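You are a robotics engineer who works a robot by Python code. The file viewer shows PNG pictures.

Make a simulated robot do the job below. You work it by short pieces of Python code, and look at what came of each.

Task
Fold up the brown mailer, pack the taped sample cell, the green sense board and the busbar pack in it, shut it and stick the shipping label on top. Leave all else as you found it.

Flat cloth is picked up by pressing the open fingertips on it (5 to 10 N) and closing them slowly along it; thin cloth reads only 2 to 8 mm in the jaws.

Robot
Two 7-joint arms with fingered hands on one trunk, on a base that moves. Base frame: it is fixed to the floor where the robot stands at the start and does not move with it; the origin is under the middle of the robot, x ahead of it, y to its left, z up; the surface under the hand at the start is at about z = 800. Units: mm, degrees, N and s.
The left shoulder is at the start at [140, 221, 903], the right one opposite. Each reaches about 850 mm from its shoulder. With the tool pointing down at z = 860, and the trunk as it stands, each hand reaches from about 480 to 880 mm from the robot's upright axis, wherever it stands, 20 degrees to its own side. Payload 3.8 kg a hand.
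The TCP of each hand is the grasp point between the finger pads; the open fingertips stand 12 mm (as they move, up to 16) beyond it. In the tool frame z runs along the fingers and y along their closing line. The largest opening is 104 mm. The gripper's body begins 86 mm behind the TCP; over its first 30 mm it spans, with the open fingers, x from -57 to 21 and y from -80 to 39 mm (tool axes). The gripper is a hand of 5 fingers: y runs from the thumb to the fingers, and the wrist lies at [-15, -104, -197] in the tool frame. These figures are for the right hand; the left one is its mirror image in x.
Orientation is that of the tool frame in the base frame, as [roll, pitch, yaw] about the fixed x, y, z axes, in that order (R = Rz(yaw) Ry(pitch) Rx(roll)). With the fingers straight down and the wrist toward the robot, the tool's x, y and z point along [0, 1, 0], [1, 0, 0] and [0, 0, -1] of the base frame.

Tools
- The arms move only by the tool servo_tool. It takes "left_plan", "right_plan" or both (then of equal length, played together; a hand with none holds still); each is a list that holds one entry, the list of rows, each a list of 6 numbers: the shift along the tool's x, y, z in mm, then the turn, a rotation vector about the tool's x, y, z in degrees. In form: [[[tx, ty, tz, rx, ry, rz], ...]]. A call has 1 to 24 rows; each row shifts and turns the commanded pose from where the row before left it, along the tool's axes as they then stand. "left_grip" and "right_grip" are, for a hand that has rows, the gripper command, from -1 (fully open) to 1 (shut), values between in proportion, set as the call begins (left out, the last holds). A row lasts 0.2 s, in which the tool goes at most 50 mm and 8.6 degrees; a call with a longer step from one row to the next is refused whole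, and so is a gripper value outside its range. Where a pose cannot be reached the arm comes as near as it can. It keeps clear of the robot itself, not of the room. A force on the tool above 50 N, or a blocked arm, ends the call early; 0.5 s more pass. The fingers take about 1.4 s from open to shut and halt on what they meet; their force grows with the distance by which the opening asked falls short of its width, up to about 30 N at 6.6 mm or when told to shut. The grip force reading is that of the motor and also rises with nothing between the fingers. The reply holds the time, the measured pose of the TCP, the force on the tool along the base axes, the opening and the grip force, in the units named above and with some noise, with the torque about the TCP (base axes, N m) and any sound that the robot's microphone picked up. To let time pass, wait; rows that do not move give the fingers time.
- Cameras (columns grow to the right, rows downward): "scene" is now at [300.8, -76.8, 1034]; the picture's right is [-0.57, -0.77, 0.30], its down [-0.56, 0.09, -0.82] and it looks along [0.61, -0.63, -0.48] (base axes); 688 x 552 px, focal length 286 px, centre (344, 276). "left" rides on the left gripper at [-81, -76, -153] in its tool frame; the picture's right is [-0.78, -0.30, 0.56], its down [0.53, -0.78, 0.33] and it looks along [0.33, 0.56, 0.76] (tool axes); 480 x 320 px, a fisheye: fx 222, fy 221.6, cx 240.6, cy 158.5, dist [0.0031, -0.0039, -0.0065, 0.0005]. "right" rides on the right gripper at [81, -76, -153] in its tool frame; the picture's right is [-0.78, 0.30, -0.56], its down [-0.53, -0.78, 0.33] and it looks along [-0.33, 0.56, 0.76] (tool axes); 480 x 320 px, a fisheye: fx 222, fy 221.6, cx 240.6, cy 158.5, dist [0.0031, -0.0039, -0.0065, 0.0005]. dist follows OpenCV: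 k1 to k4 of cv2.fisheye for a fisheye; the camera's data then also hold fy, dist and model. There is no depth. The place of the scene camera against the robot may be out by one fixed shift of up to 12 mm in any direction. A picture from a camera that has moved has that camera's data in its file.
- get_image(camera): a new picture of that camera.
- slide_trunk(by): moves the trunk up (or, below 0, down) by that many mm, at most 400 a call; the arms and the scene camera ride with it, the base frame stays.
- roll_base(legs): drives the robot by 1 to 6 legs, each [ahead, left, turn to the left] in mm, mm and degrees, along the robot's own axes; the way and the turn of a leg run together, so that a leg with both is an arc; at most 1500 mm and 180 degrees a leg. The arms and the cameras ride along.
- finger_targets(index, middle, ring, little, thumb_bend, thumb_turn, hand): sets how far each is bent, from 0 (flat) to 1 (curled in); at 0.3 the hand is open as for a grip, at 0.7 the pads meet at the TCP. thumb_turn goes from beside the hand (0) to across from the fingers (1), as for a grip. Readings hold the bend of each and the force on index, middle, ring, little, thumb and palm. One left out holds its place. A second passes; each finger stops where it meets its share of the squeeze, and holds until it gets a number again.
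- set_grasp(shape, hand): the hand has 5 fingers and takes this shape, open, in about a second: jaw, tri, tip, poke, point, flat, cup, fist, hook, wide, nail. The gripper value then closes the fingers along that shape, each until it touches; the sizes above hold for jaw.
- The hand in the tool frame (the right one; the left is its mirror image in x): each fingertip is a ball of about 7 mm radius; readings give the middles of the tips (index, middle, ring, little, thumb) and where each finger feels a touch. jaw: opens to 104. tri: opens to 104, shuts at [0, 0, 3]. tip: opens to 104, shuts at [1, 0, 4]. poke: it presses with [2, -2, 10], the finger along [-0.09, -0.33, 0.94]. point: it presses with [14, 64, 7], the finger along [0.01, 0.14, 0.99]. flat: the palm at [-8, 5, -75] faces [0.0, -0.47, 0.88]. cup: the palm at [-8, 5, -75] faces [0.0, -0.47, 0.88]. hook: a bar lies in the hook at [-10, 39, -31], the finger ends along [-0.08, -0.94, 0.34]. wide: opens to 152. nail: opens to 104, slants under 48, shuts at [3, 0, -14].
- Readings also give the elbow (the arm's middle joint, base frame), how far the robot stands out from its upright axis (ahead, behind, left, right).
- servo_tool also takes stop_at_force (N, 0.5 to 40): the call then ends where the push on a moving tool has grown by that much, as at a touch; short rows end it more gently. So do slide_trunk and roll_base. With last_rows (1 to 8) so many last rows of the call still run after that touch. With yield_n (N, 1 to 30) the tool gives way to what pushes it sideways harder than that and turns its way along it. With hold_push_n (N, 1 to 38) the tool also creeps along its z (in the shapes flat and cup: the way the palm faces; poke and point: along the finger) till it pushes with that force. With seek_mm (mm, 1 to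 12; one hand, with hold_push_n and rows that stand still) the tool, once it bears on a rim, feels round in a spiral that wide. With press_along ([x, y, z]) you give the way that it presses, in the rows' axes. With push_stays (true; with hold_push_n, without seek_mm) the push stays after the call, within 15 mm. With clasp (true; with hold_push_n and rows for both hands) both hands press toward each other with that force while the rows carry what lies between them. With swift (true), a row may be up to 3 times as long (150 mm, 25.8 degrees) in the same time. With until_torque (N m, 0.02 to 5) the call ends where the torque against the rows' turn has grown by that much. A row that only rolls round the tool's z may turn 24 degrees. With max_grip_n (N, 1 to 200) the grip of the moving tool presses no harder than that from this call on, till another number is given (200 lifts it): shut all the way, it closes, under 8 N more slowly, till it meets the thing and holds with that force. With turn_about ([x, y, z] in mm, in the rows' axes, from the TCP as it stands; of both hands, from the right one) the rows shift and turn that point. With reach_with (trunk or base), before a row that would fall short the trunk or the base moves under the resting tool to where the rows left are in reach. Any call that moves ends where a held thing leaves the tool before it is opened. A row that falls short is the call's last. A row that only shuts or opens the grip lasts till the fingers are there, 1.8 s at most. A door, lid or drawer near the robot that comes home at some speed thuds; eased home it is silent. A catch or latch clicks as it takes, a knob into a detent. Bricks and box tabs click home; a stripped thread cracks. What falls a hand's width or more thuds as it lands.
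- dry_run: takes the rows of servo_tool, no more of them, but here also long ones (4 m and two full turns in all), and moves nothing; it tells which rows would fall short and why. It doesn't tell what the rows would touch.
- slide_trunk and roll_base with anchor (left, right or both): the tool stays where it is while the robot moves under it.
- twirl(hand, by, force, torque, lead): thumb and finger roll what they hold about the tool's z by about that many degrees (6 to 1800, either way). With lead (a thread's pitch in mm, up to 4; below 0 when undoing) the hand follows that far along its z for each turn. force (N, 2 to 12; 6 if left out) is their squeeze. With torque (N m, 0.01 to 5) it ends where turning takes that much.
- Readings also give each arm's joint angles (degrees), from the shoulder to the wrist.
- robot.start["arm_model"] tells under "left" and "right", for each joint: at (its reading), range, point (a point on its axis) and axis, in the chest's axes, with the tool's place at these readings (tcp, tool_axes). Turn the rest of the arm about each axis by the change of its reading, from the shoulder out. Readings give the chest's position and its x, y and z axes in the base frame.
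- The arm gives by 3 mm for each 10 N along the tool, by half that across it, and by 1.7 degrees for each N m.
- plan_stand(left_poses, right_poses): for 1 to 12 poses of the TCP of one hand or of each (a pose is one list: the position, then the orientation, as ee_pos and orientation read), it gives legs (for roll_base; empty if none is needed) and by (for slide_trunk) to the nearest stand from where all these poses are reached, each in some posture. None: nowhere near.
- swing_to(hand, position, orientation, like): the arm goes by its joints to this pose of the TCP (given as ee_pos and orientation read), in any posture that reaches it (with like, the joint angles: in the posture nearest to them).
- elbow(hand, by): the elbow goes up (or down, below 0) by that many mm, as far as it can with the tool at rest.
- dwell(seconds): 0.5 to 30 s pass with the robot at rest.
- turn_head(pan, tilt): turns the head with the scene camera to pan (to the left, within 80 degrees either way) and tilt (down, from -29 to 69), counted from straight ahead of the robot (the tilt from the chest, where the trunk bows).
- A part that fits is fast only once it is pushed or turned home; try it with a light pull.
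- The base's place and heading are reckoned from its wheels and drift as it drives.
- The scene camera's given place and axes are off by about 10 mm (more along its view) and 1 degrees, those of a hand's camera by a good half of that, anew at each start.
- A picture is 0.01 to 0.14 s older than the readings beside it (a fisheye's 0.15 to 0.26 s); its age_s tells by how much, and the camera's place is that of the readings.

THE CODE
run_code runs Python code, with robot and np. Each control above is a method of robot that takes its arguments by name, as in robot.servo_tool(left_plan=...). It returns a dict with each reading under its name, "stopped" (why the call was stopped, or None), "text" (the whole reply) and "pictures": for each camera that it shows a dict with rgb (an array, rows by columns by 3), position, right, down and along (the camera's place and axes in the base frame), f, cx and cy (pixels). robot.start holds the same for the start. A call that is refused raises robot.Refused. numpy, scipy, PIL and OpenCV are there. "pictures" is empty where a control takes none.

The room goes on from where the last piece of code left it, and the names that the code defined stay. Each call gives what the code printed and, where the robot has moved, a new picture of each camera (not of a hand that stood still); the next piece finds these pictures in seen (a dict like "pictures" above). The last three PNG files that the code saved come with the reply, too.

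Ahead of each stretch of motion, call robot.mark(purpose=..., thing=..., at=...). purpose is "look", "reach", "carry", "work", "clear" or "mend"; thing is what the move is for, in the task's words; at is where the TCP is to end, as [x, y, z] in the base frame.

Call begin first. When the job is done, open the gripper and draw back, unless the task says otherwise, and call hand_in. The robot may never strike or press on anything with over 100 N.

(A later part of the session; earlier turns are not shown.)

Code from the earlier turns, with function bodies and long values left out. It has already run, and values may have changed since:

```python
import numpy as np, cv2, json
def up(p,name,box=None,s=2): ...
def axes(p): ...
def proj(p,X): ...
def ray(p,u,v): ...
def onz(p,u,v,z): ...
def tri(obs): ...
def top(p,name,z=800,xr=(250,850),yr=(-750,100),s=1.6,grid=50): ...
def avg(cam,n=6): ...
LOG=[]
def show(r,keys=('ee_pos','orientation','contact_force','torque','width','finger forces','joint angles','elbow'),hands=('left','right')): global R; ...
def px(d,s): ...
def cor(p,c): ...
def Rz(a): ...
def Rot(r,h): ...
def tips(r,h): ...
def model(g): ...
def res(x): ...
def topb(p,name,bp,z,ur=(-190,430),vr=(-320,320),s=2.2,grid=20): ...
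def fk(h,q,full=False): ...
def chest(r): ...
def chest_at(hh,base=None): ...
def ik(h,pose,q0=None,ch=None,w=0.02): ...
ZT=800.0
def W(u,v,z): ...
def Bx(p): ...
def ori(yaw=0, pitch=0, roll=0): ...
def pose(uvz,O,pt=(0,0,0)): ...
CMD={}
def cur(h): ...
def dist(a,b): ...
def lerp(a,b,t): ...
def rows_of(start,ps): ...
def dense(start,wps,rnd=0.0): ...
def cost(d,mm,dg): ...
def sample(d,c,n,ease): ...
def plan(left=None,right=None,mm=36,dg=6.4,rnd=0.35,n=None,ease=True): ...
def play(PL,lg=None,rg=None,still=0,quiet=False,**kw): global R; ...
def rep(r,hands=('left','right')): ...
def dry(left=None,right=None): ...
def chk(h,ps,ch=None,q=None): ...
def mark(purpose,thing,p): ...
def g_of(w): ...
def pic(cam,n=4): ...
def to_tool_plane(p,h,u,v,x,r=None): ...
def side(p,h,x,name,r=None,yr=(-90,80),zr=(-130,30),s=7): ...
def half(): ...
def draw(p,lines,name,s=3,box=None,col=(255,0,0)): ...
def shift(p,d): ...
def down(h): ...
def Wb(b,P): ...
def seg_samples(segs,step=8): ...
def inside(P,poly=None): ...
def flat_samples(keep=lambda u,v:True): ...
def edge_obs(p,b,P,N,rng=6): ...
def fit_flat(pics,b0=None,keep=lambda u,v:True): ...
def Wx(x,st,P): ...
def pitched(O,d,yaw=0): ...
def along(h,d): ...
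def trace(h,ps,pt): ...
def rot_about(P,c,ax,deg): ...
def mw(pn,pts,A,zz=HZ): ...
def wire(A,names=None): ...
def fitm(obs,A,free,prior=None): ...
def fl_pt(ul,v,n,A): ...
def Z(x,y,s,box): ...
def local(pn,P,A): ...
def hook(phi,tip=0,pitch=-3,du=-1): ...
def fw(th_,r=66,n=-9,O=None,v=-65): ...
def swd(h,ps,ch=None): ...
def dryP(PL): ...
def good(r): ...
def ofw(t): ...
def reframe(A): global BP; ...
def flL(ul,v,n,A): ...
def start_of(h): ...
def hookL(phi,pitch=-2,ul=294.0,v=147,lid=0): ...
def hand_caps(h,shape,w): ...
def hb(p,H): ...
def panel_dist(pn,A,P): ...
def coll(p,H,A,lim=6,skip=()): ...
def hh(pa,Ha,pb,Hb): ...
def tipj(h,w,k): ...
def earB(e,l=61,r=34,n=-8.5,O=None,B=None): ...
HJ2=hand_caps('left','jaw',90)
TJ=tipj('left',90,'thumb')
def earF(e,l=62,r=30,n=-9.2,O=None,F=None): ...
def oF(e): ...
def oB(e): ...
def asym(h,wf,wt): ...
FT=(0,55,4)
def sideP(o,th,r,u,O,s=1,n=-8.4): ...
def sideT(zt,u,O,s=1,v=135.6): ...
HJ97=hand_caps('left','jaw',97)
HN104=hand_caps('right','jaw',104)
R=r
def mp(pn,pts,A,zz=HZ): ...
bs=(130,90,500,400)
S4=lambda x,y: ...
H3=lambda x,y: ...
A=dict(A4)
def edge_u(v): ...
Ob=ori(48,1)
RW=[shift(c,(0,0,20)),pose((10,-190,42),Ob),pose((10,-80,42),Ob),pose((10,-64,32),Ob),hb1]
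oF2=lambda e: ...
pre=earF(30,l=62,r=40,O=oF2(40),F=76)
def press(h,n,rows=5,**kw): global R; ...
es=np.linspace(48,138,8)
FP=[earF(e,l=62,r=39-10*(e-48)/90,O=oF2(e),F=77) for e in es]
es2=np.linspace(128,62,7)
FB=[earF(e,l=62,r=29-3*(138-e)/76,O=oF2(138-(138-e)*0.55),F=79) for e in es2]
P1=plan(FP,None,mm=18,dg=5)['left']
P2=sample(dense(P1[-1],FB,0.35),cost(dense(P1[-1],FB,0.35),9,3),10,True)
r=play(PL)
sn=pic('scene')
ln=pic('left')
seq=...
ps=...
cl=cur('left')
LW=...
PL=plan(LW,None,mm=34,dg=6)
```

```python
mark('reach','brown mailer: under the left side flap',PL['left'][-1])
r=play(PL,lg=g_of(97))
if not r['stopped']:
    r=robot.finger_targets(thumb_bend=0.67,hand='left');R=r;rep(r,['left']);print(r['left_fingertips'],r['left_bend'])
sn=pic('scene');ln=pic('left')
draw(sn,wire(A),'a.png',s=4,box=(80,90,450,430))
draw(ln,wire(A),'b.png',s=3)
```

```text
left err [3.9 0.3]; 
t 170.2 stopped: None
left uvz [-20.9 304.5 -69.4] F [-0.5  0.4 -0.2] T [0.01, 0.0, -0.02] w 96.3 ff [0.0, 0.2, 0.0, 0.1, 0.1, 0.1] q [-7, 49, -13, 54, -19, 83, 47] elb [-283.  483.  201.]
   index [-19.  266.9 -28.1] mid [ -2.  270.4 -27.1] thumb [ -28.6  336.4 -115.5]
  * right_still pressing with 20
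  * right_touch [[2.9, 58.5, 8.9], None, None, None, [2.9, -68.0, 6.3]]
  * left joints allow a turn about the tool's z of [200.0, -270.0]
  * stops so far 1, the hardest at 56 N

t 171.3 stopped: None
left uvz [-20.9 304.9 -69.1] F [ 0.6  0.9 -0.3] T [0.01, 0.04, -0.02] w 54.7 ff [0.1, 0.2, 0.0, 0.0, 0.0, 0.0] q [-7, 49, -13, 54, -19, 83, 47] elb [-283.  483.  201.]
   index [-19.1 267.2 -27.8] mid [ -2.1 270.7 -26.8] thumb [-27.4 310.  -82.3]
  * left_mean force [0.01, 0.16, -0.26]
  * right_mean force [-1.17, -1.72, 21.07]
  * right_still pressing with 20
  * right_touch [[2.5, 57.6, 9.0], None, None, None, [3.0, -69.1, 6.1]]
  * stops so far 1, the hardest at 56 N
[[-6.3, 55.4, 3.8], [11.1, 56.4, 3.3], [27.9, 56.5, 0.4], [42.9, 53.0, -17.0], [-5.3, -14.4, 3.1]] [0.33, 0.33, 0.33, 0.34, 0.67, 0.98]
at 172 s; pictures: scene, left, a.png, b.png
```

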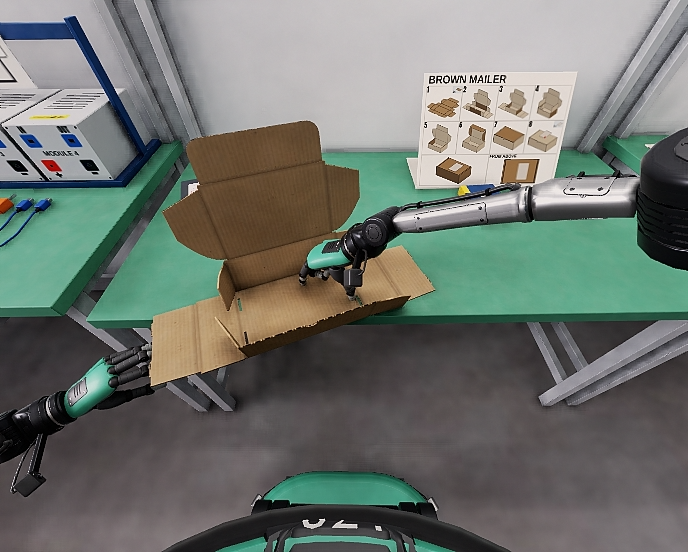

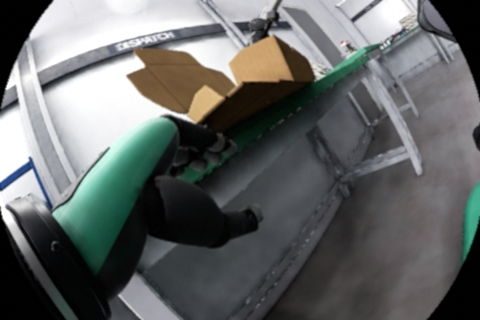

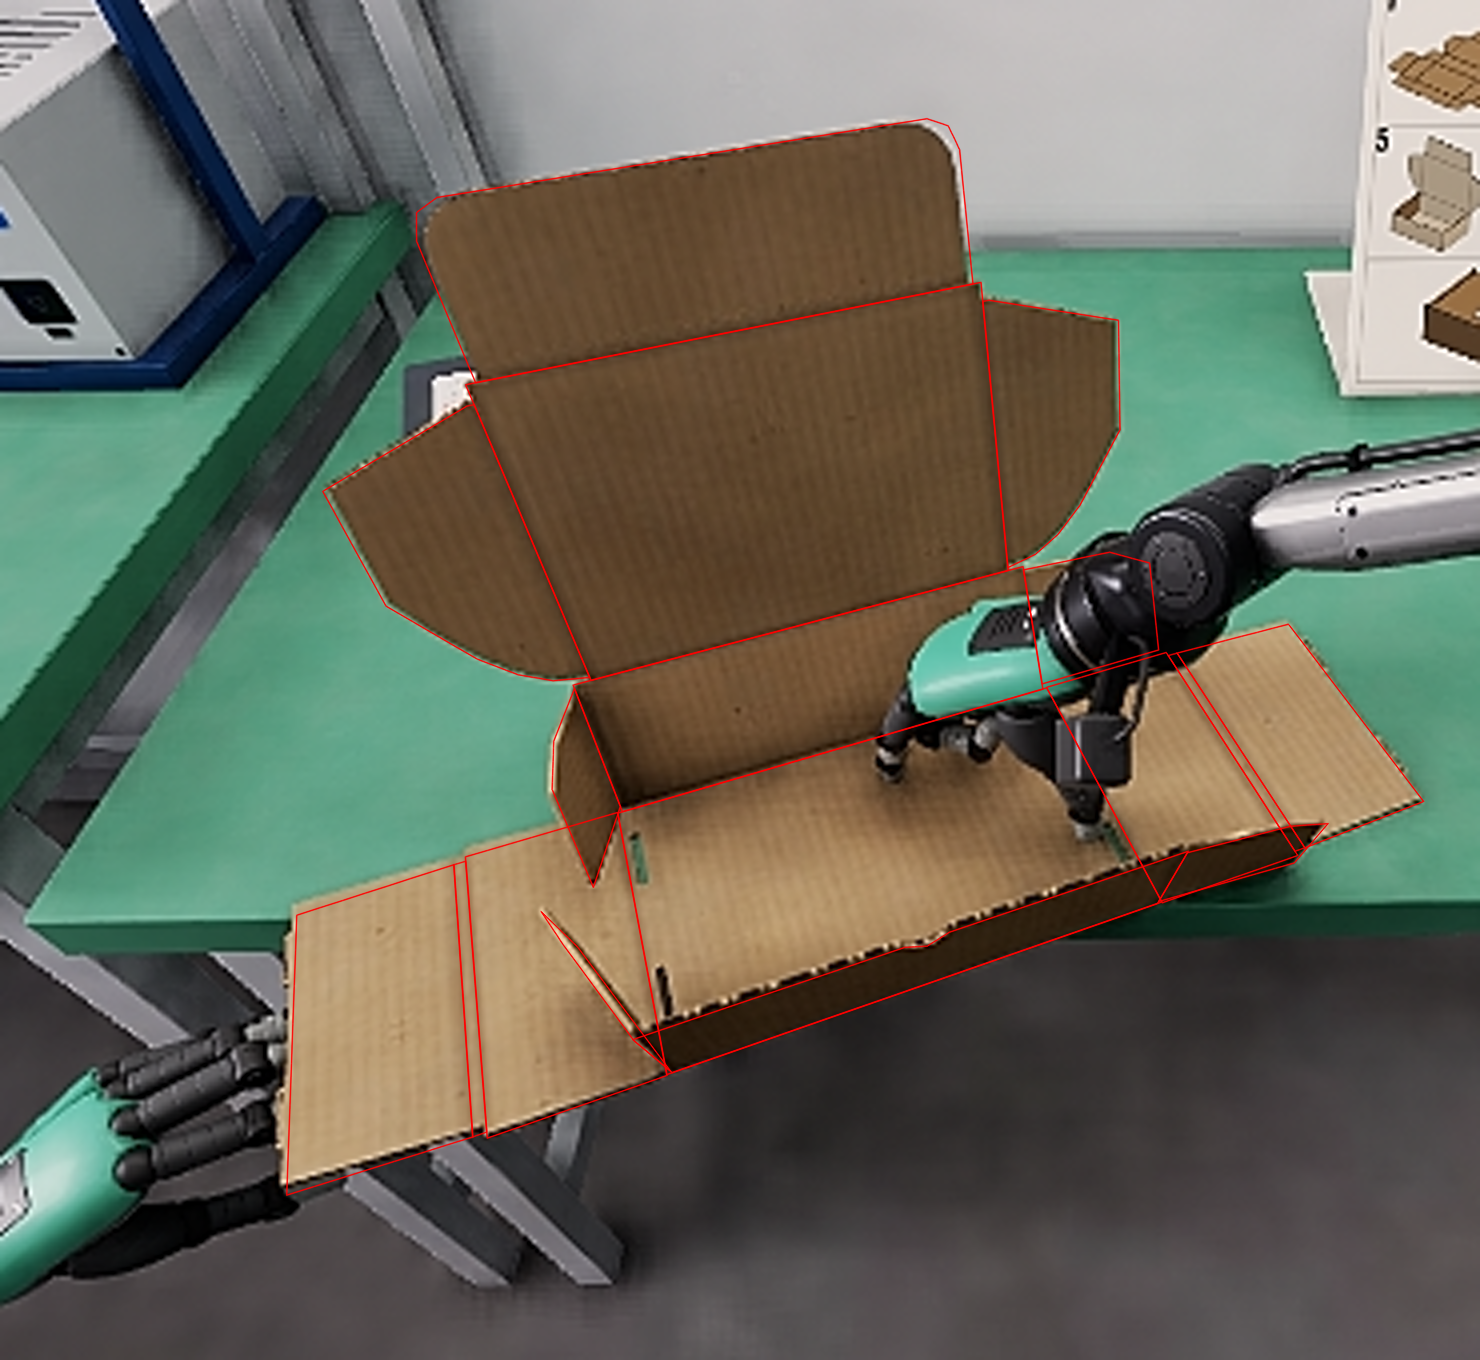

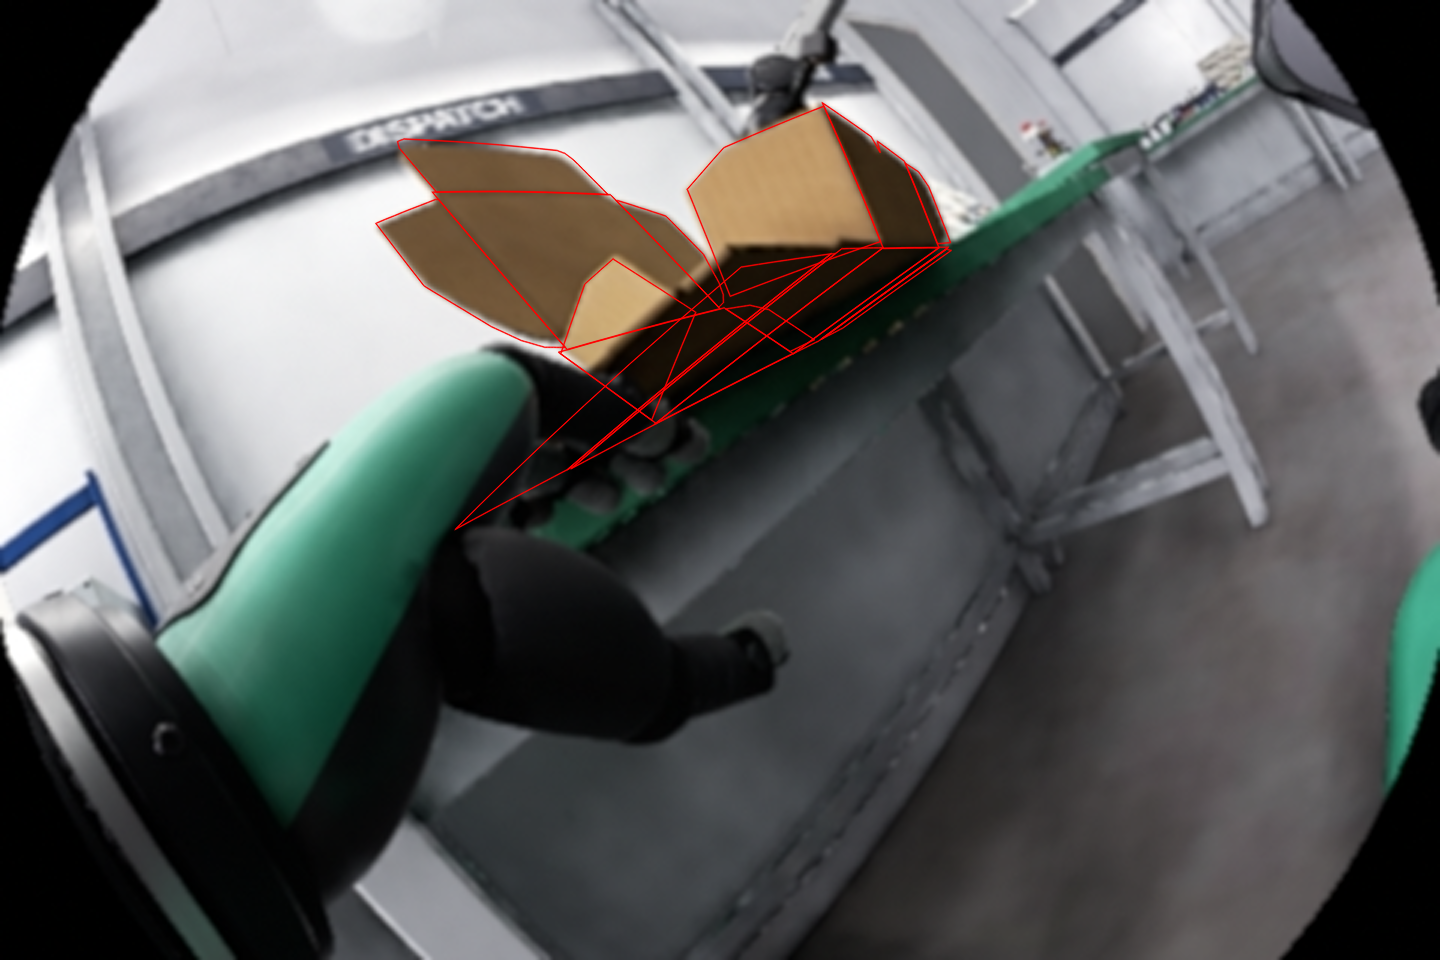

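```python
TT=(-4,-14.4,3)
ps=[sideP(o,th,r_,u,ori(yw,pt),n=n) for o,th,r_,u,yw,pt,n in seq]
PL=plan(ps[1:],None,mm=20,dg=5)
print(len(PL['left']));dryP(PL)
mark('work','brown mailer: raise the left side wall',PL['left'][-1])
r=play(PL)
sn=pic('scene');ln=pic('left');rn=pic('right')
A2=dict(A,oL=91,aL=15,iL=15,eFL=92,eBL=92)
draw(sn,wire(A2),'a.png',s=4,box=(80,90,450,430))
draw(ln,wire(A2),'b.png',s=3)
draw(rn,wire(A2),'c.png',s=3)
```

```text
14
14 rows; every row is in reach
left shoulder-wrist 448 572; 
left err [4.4 0.3]; 
t 177.2 stopped: None
left uvz [ -9.8 141.  104.2] F [-0.2  1.1  0.9] T [-0.09, 0.02, 0.04] w 53.4 ff [0.0, 1.5, 0.1, 0.0, 0.1, 0.0] q [-6, 65, -14, 99, -18, 54, 68] elb [-250.  525.  271.]
   index [-16.  102.7 144.4] mid [  1.7 102.8 143.5] thumb [-16.2 146.8  91.9]
  * left_touch [None, [8.3, 56.6, 11.8], None, None, None]
  * right_still pressing with 20
  * right_touch [[3.3, 57.2, 8.9], None, None, None, [3.4, -65.8, 6.2]]
  * left joints allow a turn about the tool's z of [240.0, -220.0]
  * stops so far 1, the hardest at 56 N
at 178 s; pictures: scene, left, a.png, b.png, c.png
```

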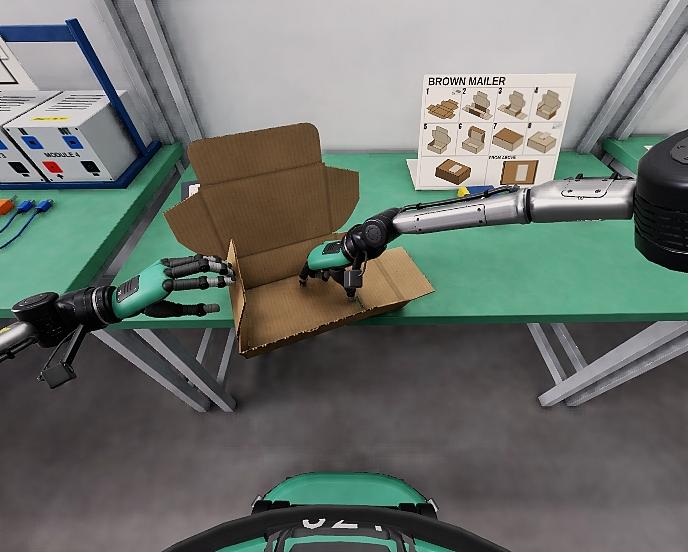

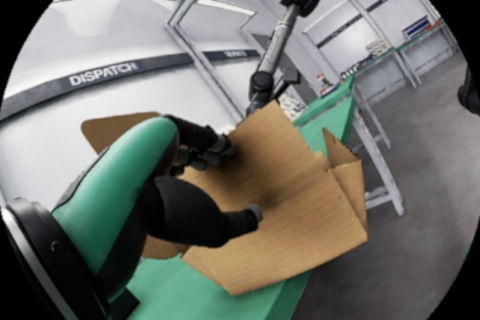

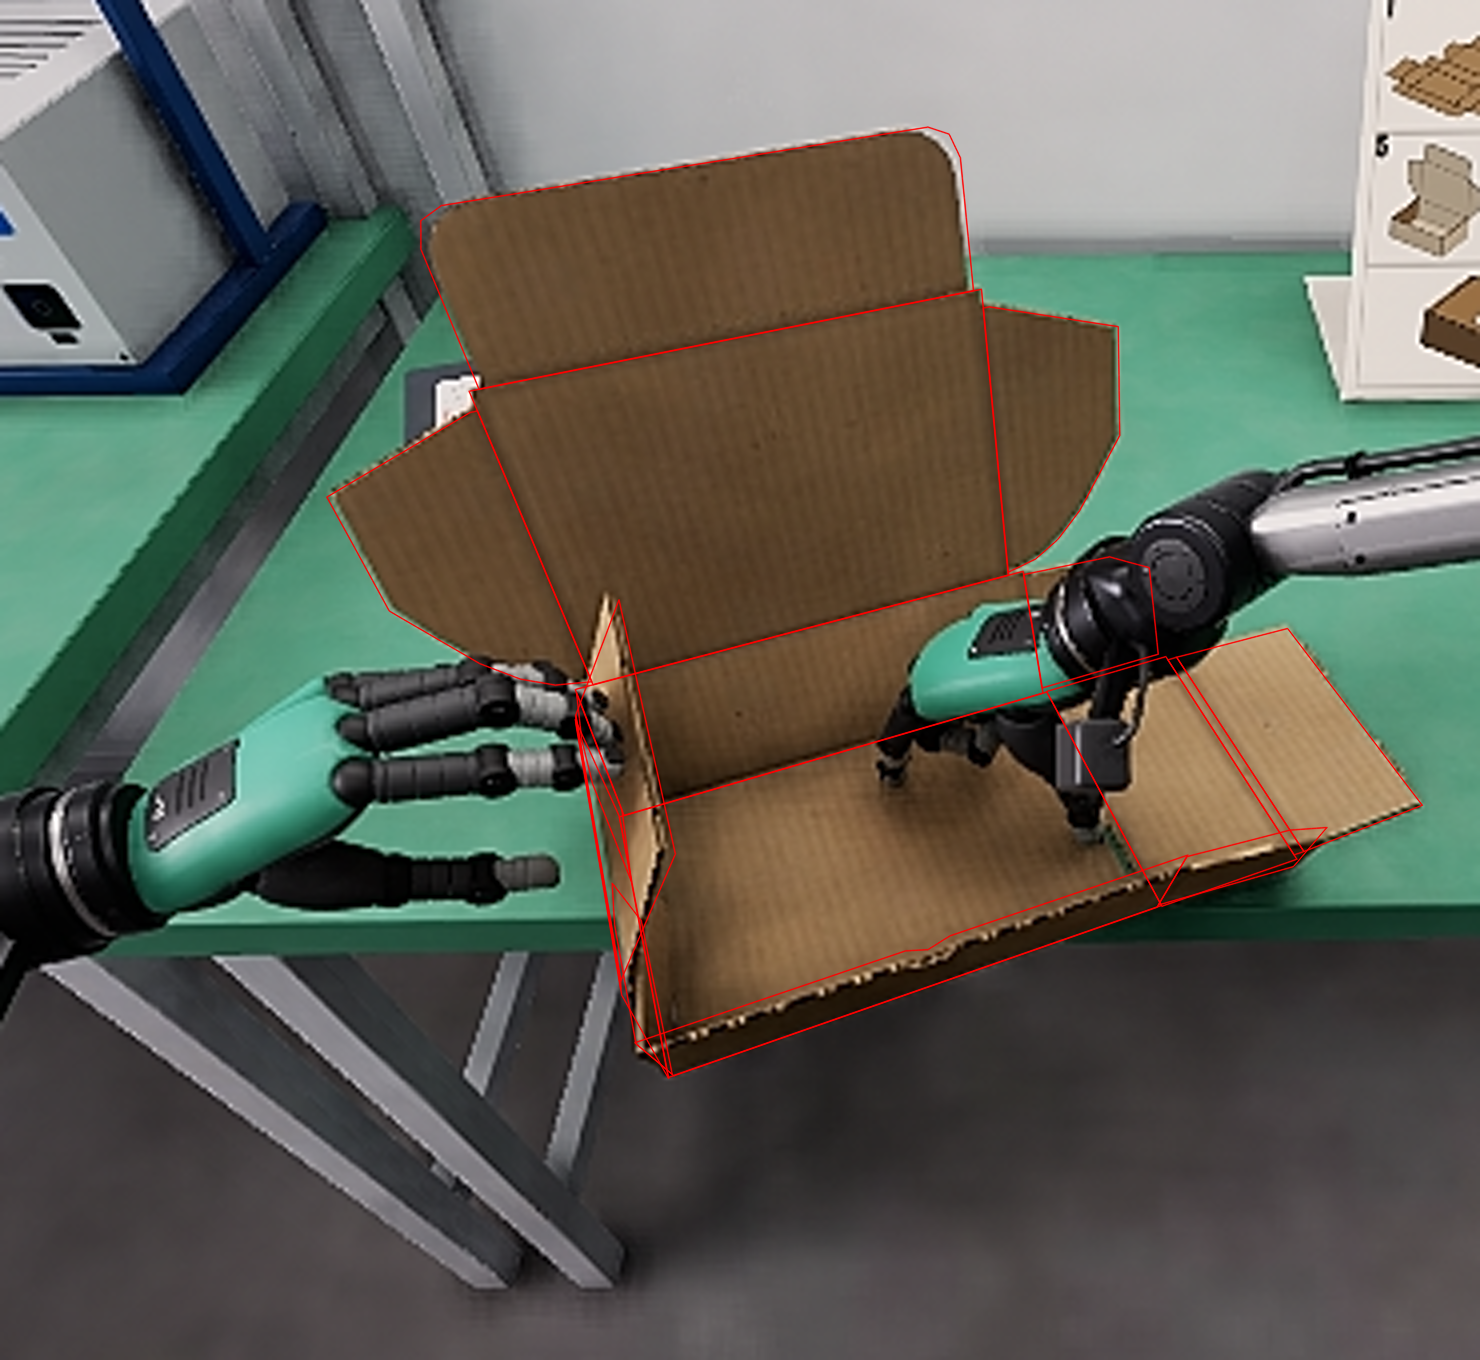

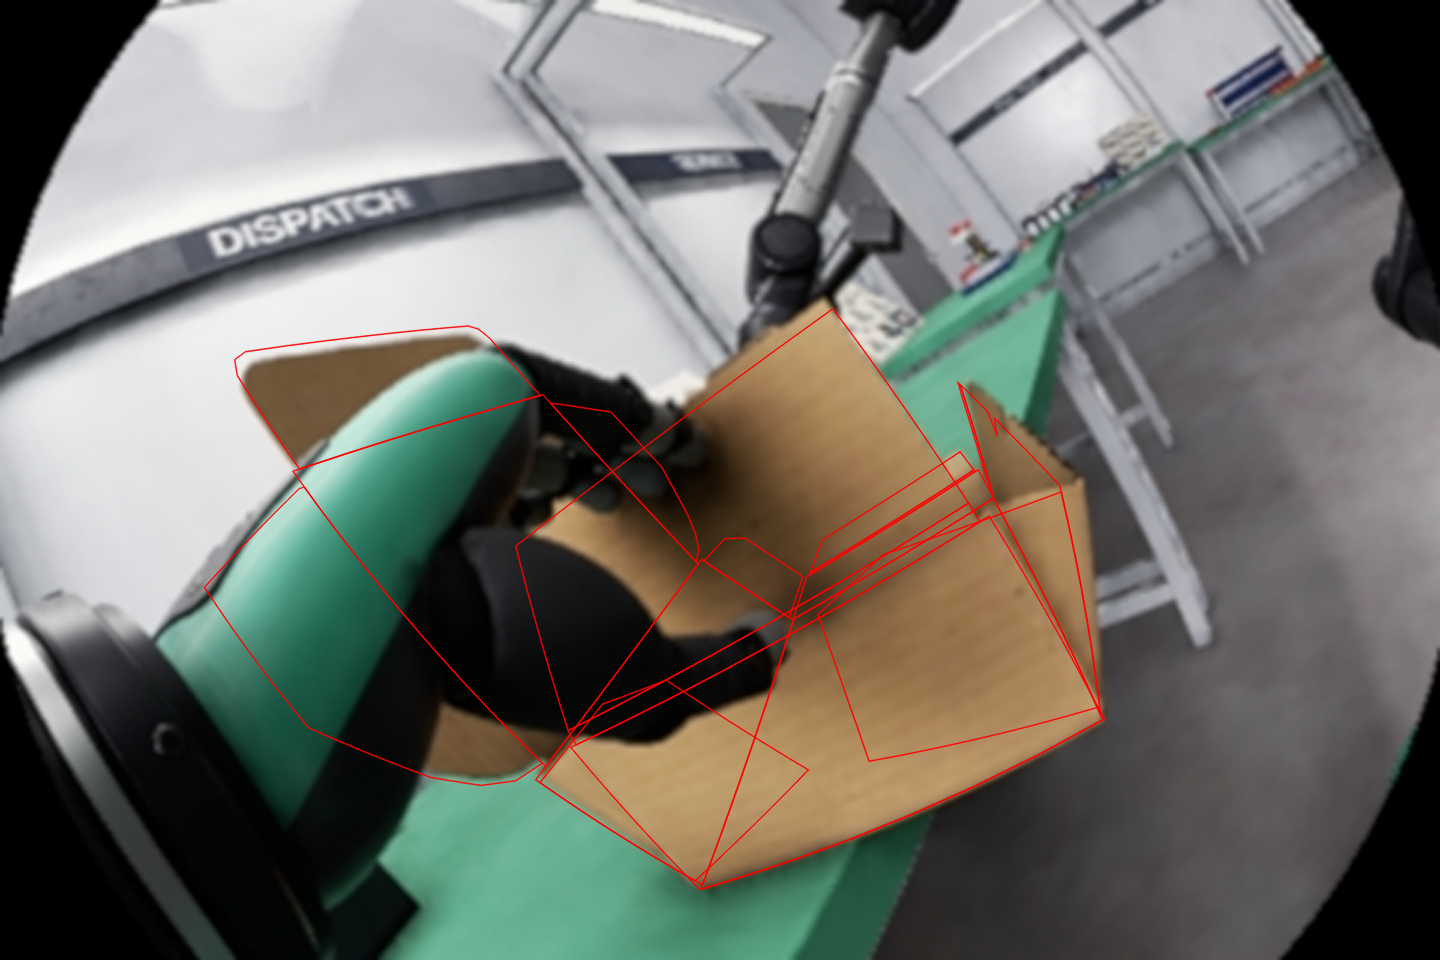

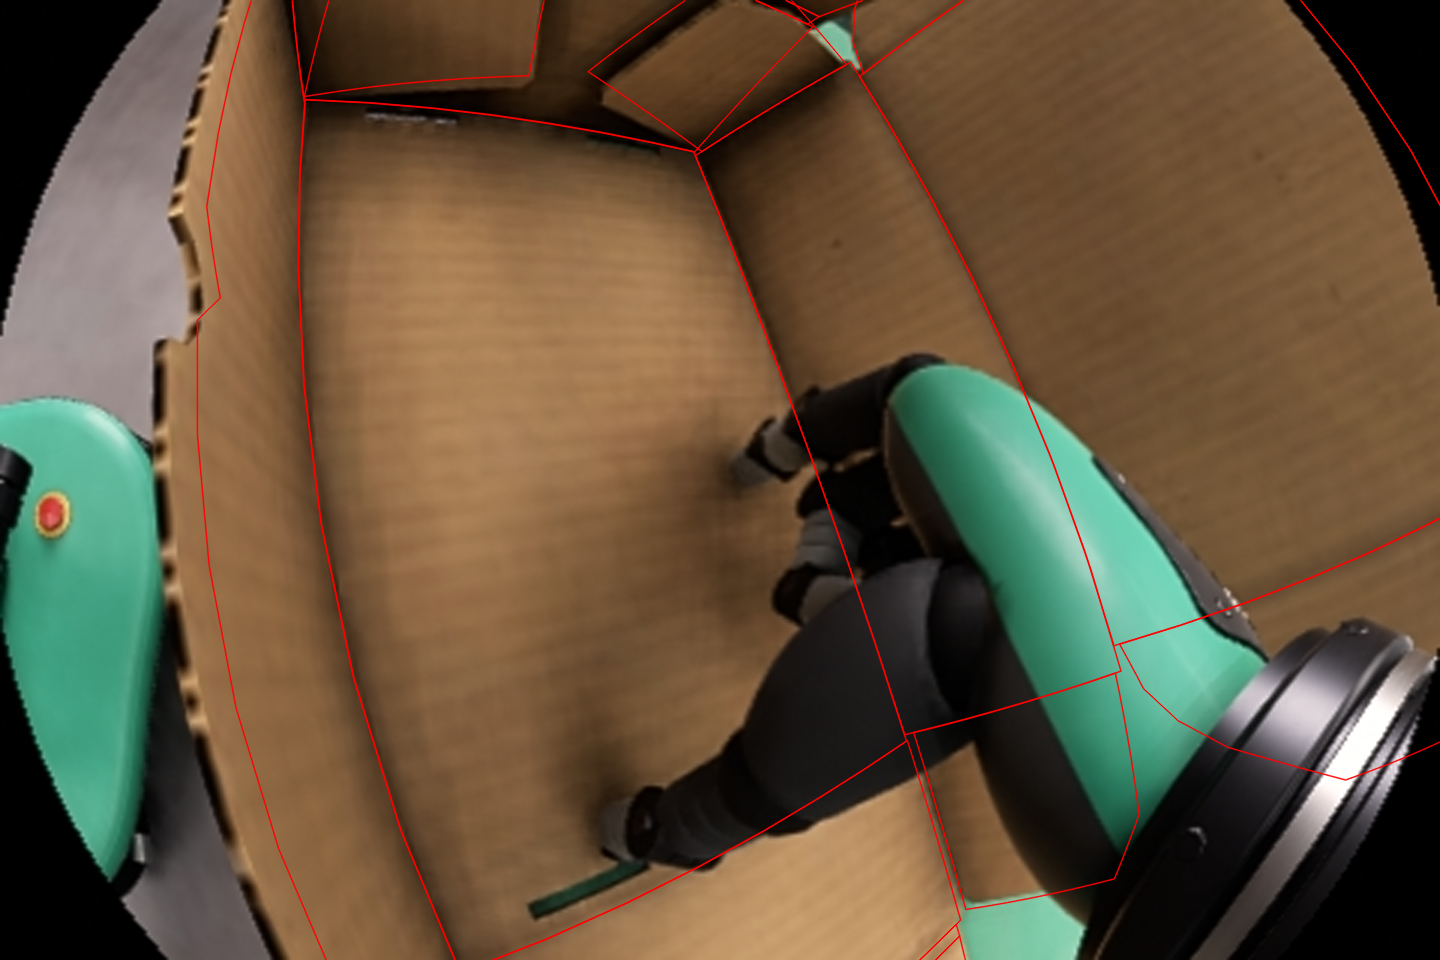

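```python
bs2=(80,90,450,430);S2=lambda x,y:np.array(Z(x,y,4,bs2))
obs=[(ln,'iL',(-76,288.5),H3(826,297)),(sn,'iL',(76,288.5),S2(607,594)),(sn,'iL',(-76,288.5),S2(663,850)),(ln,'oL',(-82,206),H3(990,512)),(ln,'F',(-160,124),H3(1083,481)),
(rn,'eFL',(-85,201),H3(528,86)),(rn,'eBL',(85,201),H3(603,101)),(sn,'B',(160,124),S2(577,690))]
A2=fitm(obs,A2,['oL','aL','iL','F','B','eFL','eBL'],prior={'aL':5,'iL':5})
p2=[sideT(zt,-9,ori(-90,pt)) for zt,pt in[(71,50),(66,38),(61,25)]]
PL=plan(p2,None,mm=8,dg=3.5)
print(len(PL['left']));dryP(PL)
mark('work','brown mailer: fold the left inner wall over',PL['left'][-1])
r=play(PL)
sn=pic('scene');ln=pic('left');rn=pic('right')
A2=dict(A2,oL=90,aL=46,iL=46,F=82,B=82)
draw(sn,wire(A2),'a.png',s=4,box=bs2)
draw(ln,wire(A2),'b.png',s=3)
up(rn,'c.png',(60,0,340,140),5)
```

```text
{'oL': 93.2, 'aL': 11.1, 'iL': 11.0, 'F': 68.9, 'B': 67.9, 'eFL': 102.6, 'eBL': 103.9} res [-0.3, 0.7, 0.2, 0.4, -0.2, 0.3, -0.9, 0.2, -0.1, -1.0, 0.7, 0.1, -0.1, 0.0, -0.6, -0.4]
10
10 rows; every row is in reach
left shoulder-wrist 418 458; 
left err [7.6 1.8]; 
t 182.7 stopped: None
left uvz [ -3.8 125.2  77.2] F [-3.3  8.3 15. ] T [-0.92, -0.33, -0.12] w 54.2 ff [6.6, 9.7, 0.2, 0.0, 0.0, 0.1] q [13, 74, -33, 107, -43, 39, 94] elb [-212.  521.  315.]
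   index [-10.2  74.   98.8] mid [  6.   71.5 103.7] thumb [-10.2 135.4  68.2]
  * left_touch [[-5.8, 55.1, 7.6], [9.3, 61.6, 10.3], None, None, None]
  * right_still pressing with 20
  * right_touch [[2.6, 56.7, 9.0], None, None, None, [2.4, -67.2, 6.9]]
  * left joints allow a turn about the tool's z of [310.0, -30.0]
  * stops so far 1, the hardest at 56 N
at 184 s; pictures: scene, left, a.png, b.png, c.png
```

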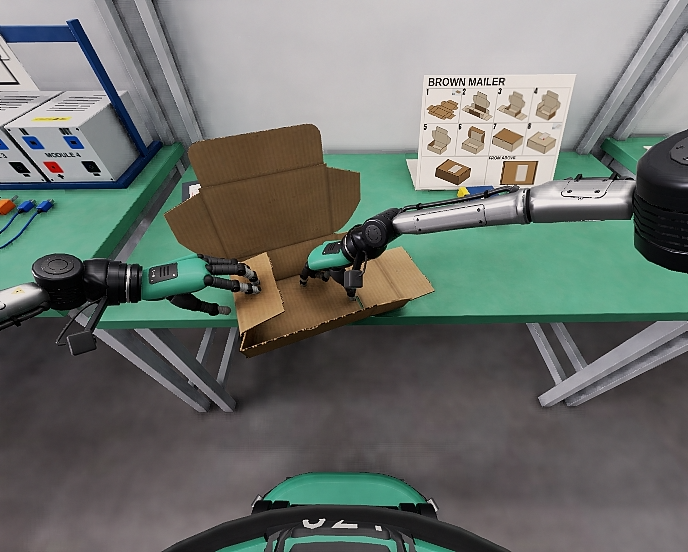

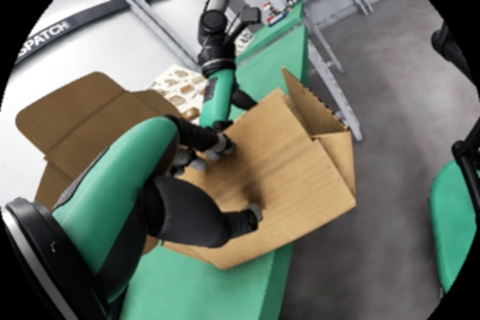

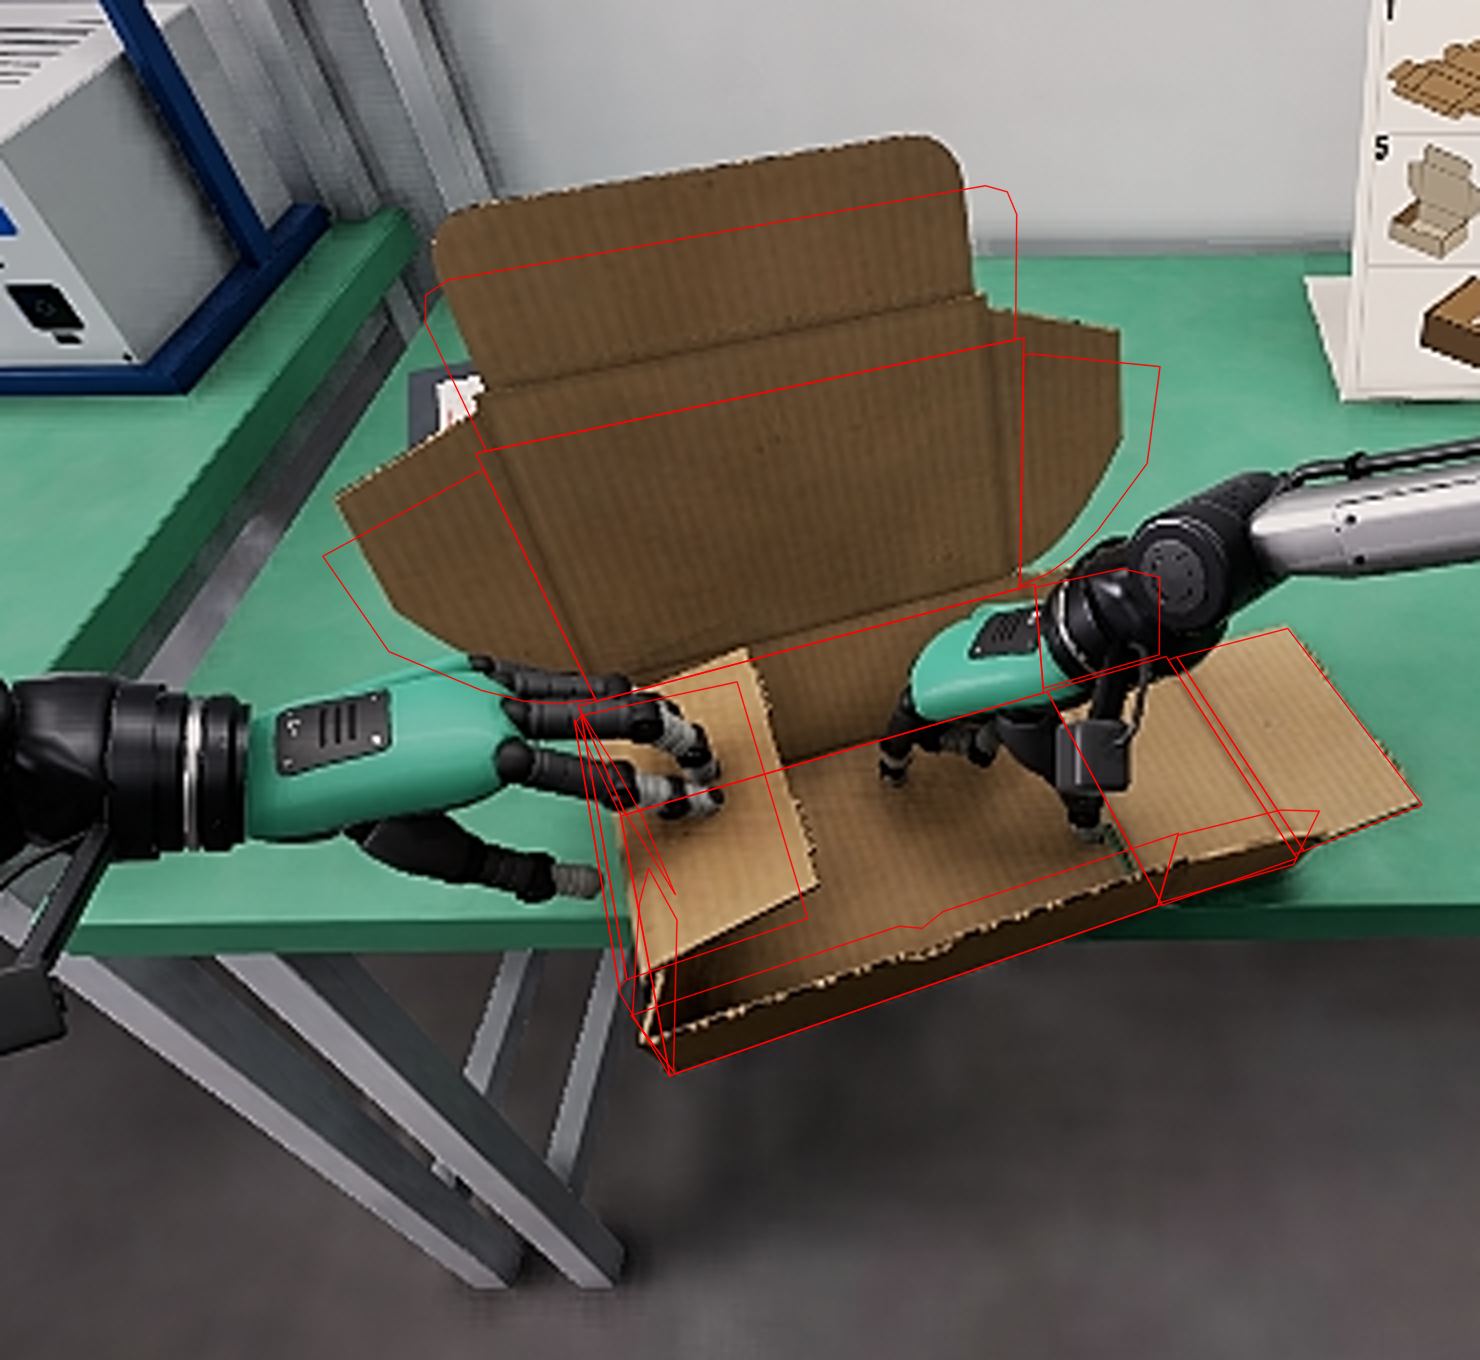

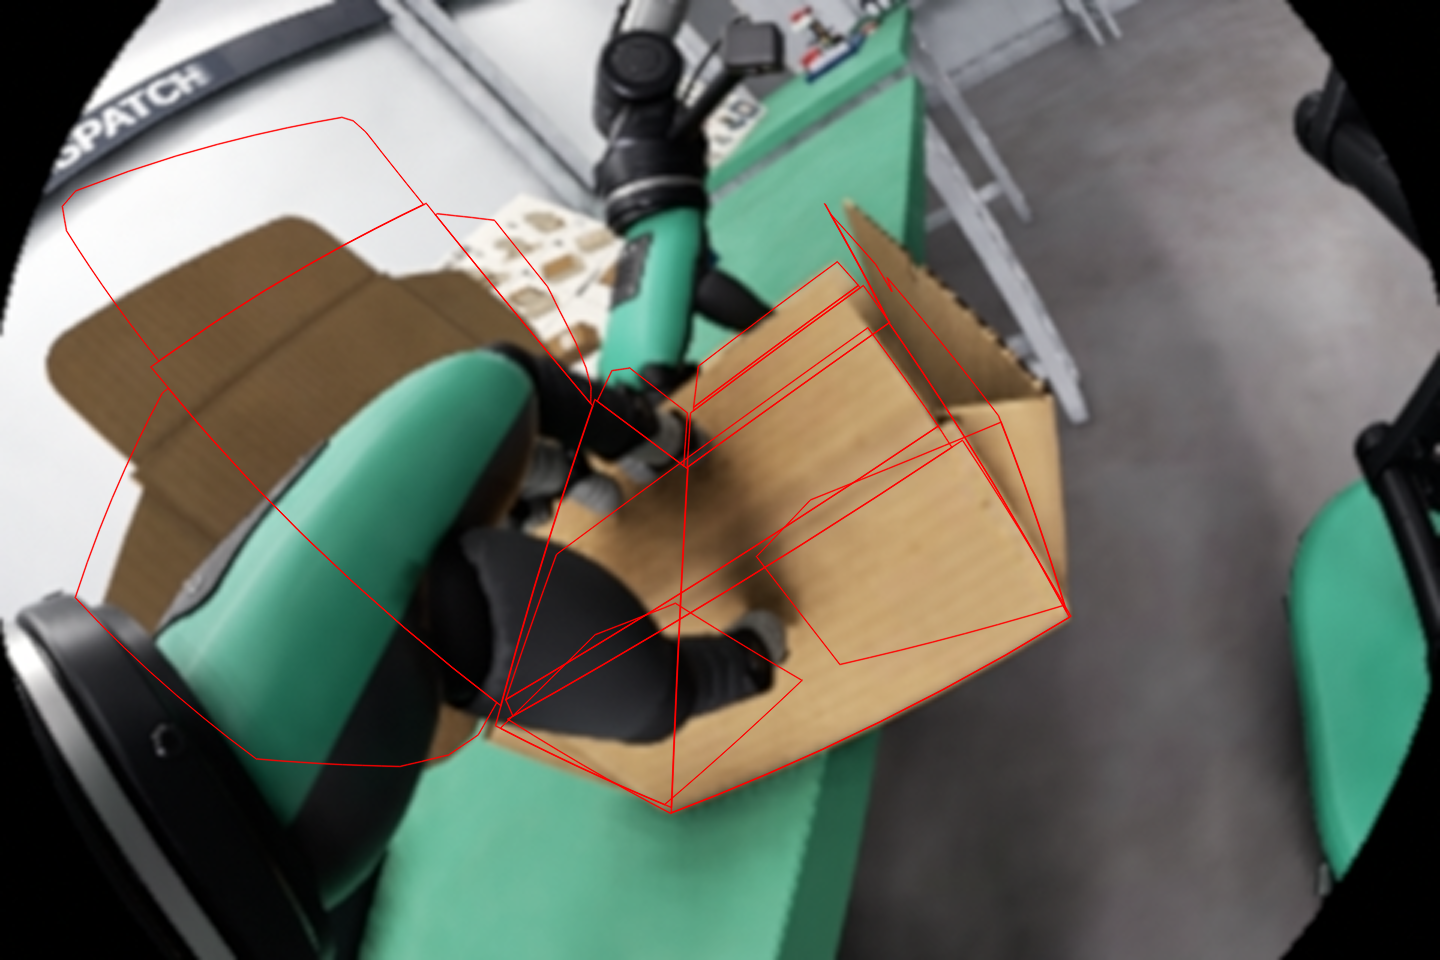

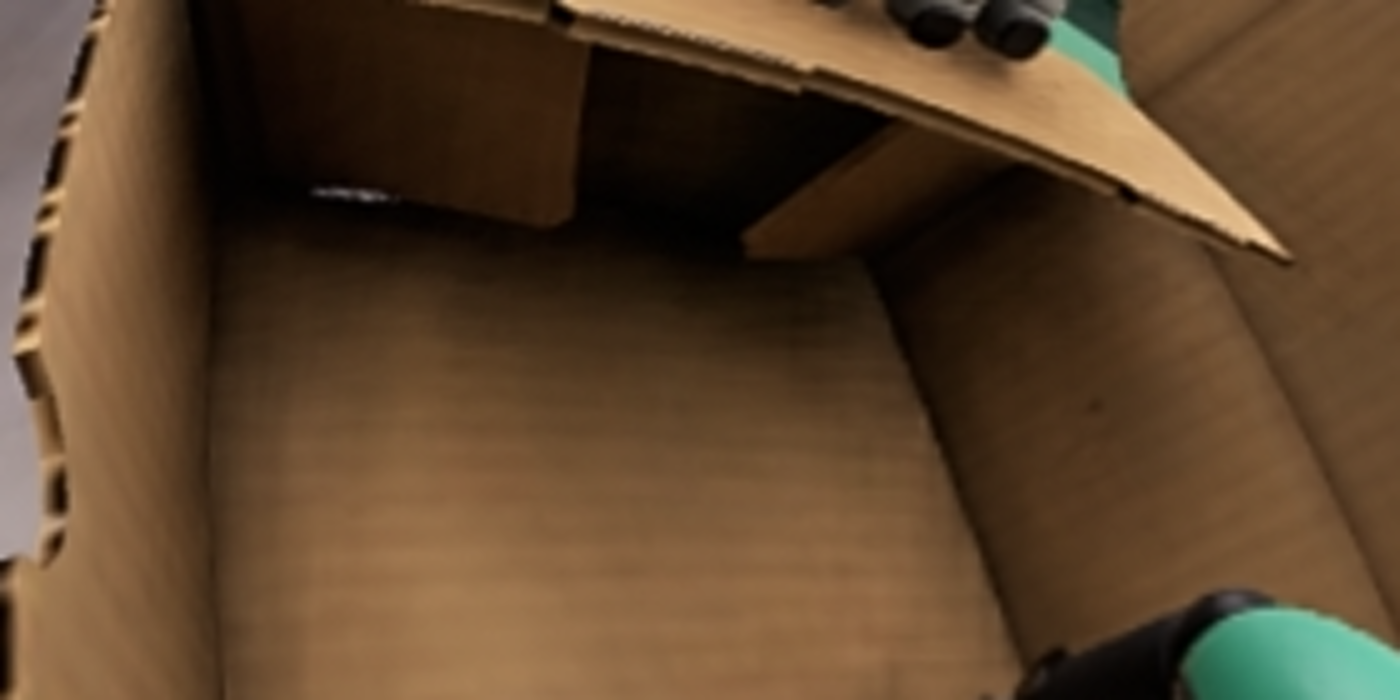

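```python
b5=(60,0,340,140);R5=lambda x,y:np.array(Z(x,y,5,b5))
obs=[(rn,'iL',(76,288.5),R5(1292,258)),(sn,'iL',(76,288.5),S2(746,648)),(sn,'iL',(-76,288.5),S2(818,884)),(ln,'iL',(-76,288.5),H3(838,263)),(ln,'oL',(-82,206),H3(952,424)),(ln,'F',(-160,124),H3(1050,396)),
(rn,'eFL',(-85,201),R5(572,226)),(rn,'eBL',(85,201),R5(738,256)),(sn,'flL',(290,185),S2(334,499)),(sn,'lid',(322,-115),S2(985,295))]
A2=fitm(obs,dict(A2,F=70,B=68,eFL=120,eBL=120,aL=38,iL=38),['oL','aL','iL','F','B','eFL','eBL','lid'],prior={'aL':10,'iL':10,'lid':1})
draw(sn,wire(A2),'a.png',s=6,box=(190,220,330,380))
draw(rn,wire(A2),'c.png',s=5,box=b5)
for pn,s_ in(('eFL',-1),('eBL',1)):
    for pt in[(158*s_,124),(155*s_,177),(142*s_,201),(85*s_,201)]:
        q=mp(pn,[pt],A2)[0];print(pn,pt,q.round(1),local('iL',q,A2).round(1))
print(mp('oL',[(0,206)],A2),mp('iL',[(0,212),(0,288.5)],A2))
```

```text
{'oL': 96.9, 'aL': 36.5, 'iL': 33.6, 'F': 72.0, 'B': 70.6, 'eFL': 117.6, 'eBL': 119.2, 'lid': 13.7} res [0.6, 0.1, -0.8, 0.6, -0.3, 0.8, -2.6, 4.7, -0.4, -0.7, -0.4, -0.9, -1.0, -0.4, 0.7, -0.4, -1.6, 0.7, 0.5, -0.4]
eFL (-158, 124) [-105.2  124.    73.8] [-105.2  198.8    8.9]
eFL (-155, 177) [-59.6  99.5  85.5] [-59.6 225.3   3. ]
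eFL (-142, 201) [-35.3  88.4  79.8] [-35.3 234.8  11.1]
eFL (-85, 201) [-17.7  88.4  25.6] [-17.7 222.6  63.9]
eBL (158, 124) [106.9 124.   73.3] [106.9 198.6   9.4]
eBL (155, 177) [62.2 98.2 85.8] [ 62.2 226.6   3. ]
eBL (142, 201) [38.2 86.5 80.5] [ 38.2 236.8  10.8]
eBL (85, 201) [19.2 86.5 26.7] [ 19.2 224.7  63.2]
[[  0.   116.97  80.03]] [[  0.   112.85  84.39]
 [  0.    38.32 101.64]]
at 184 s; pictures: a.png, c.png
```

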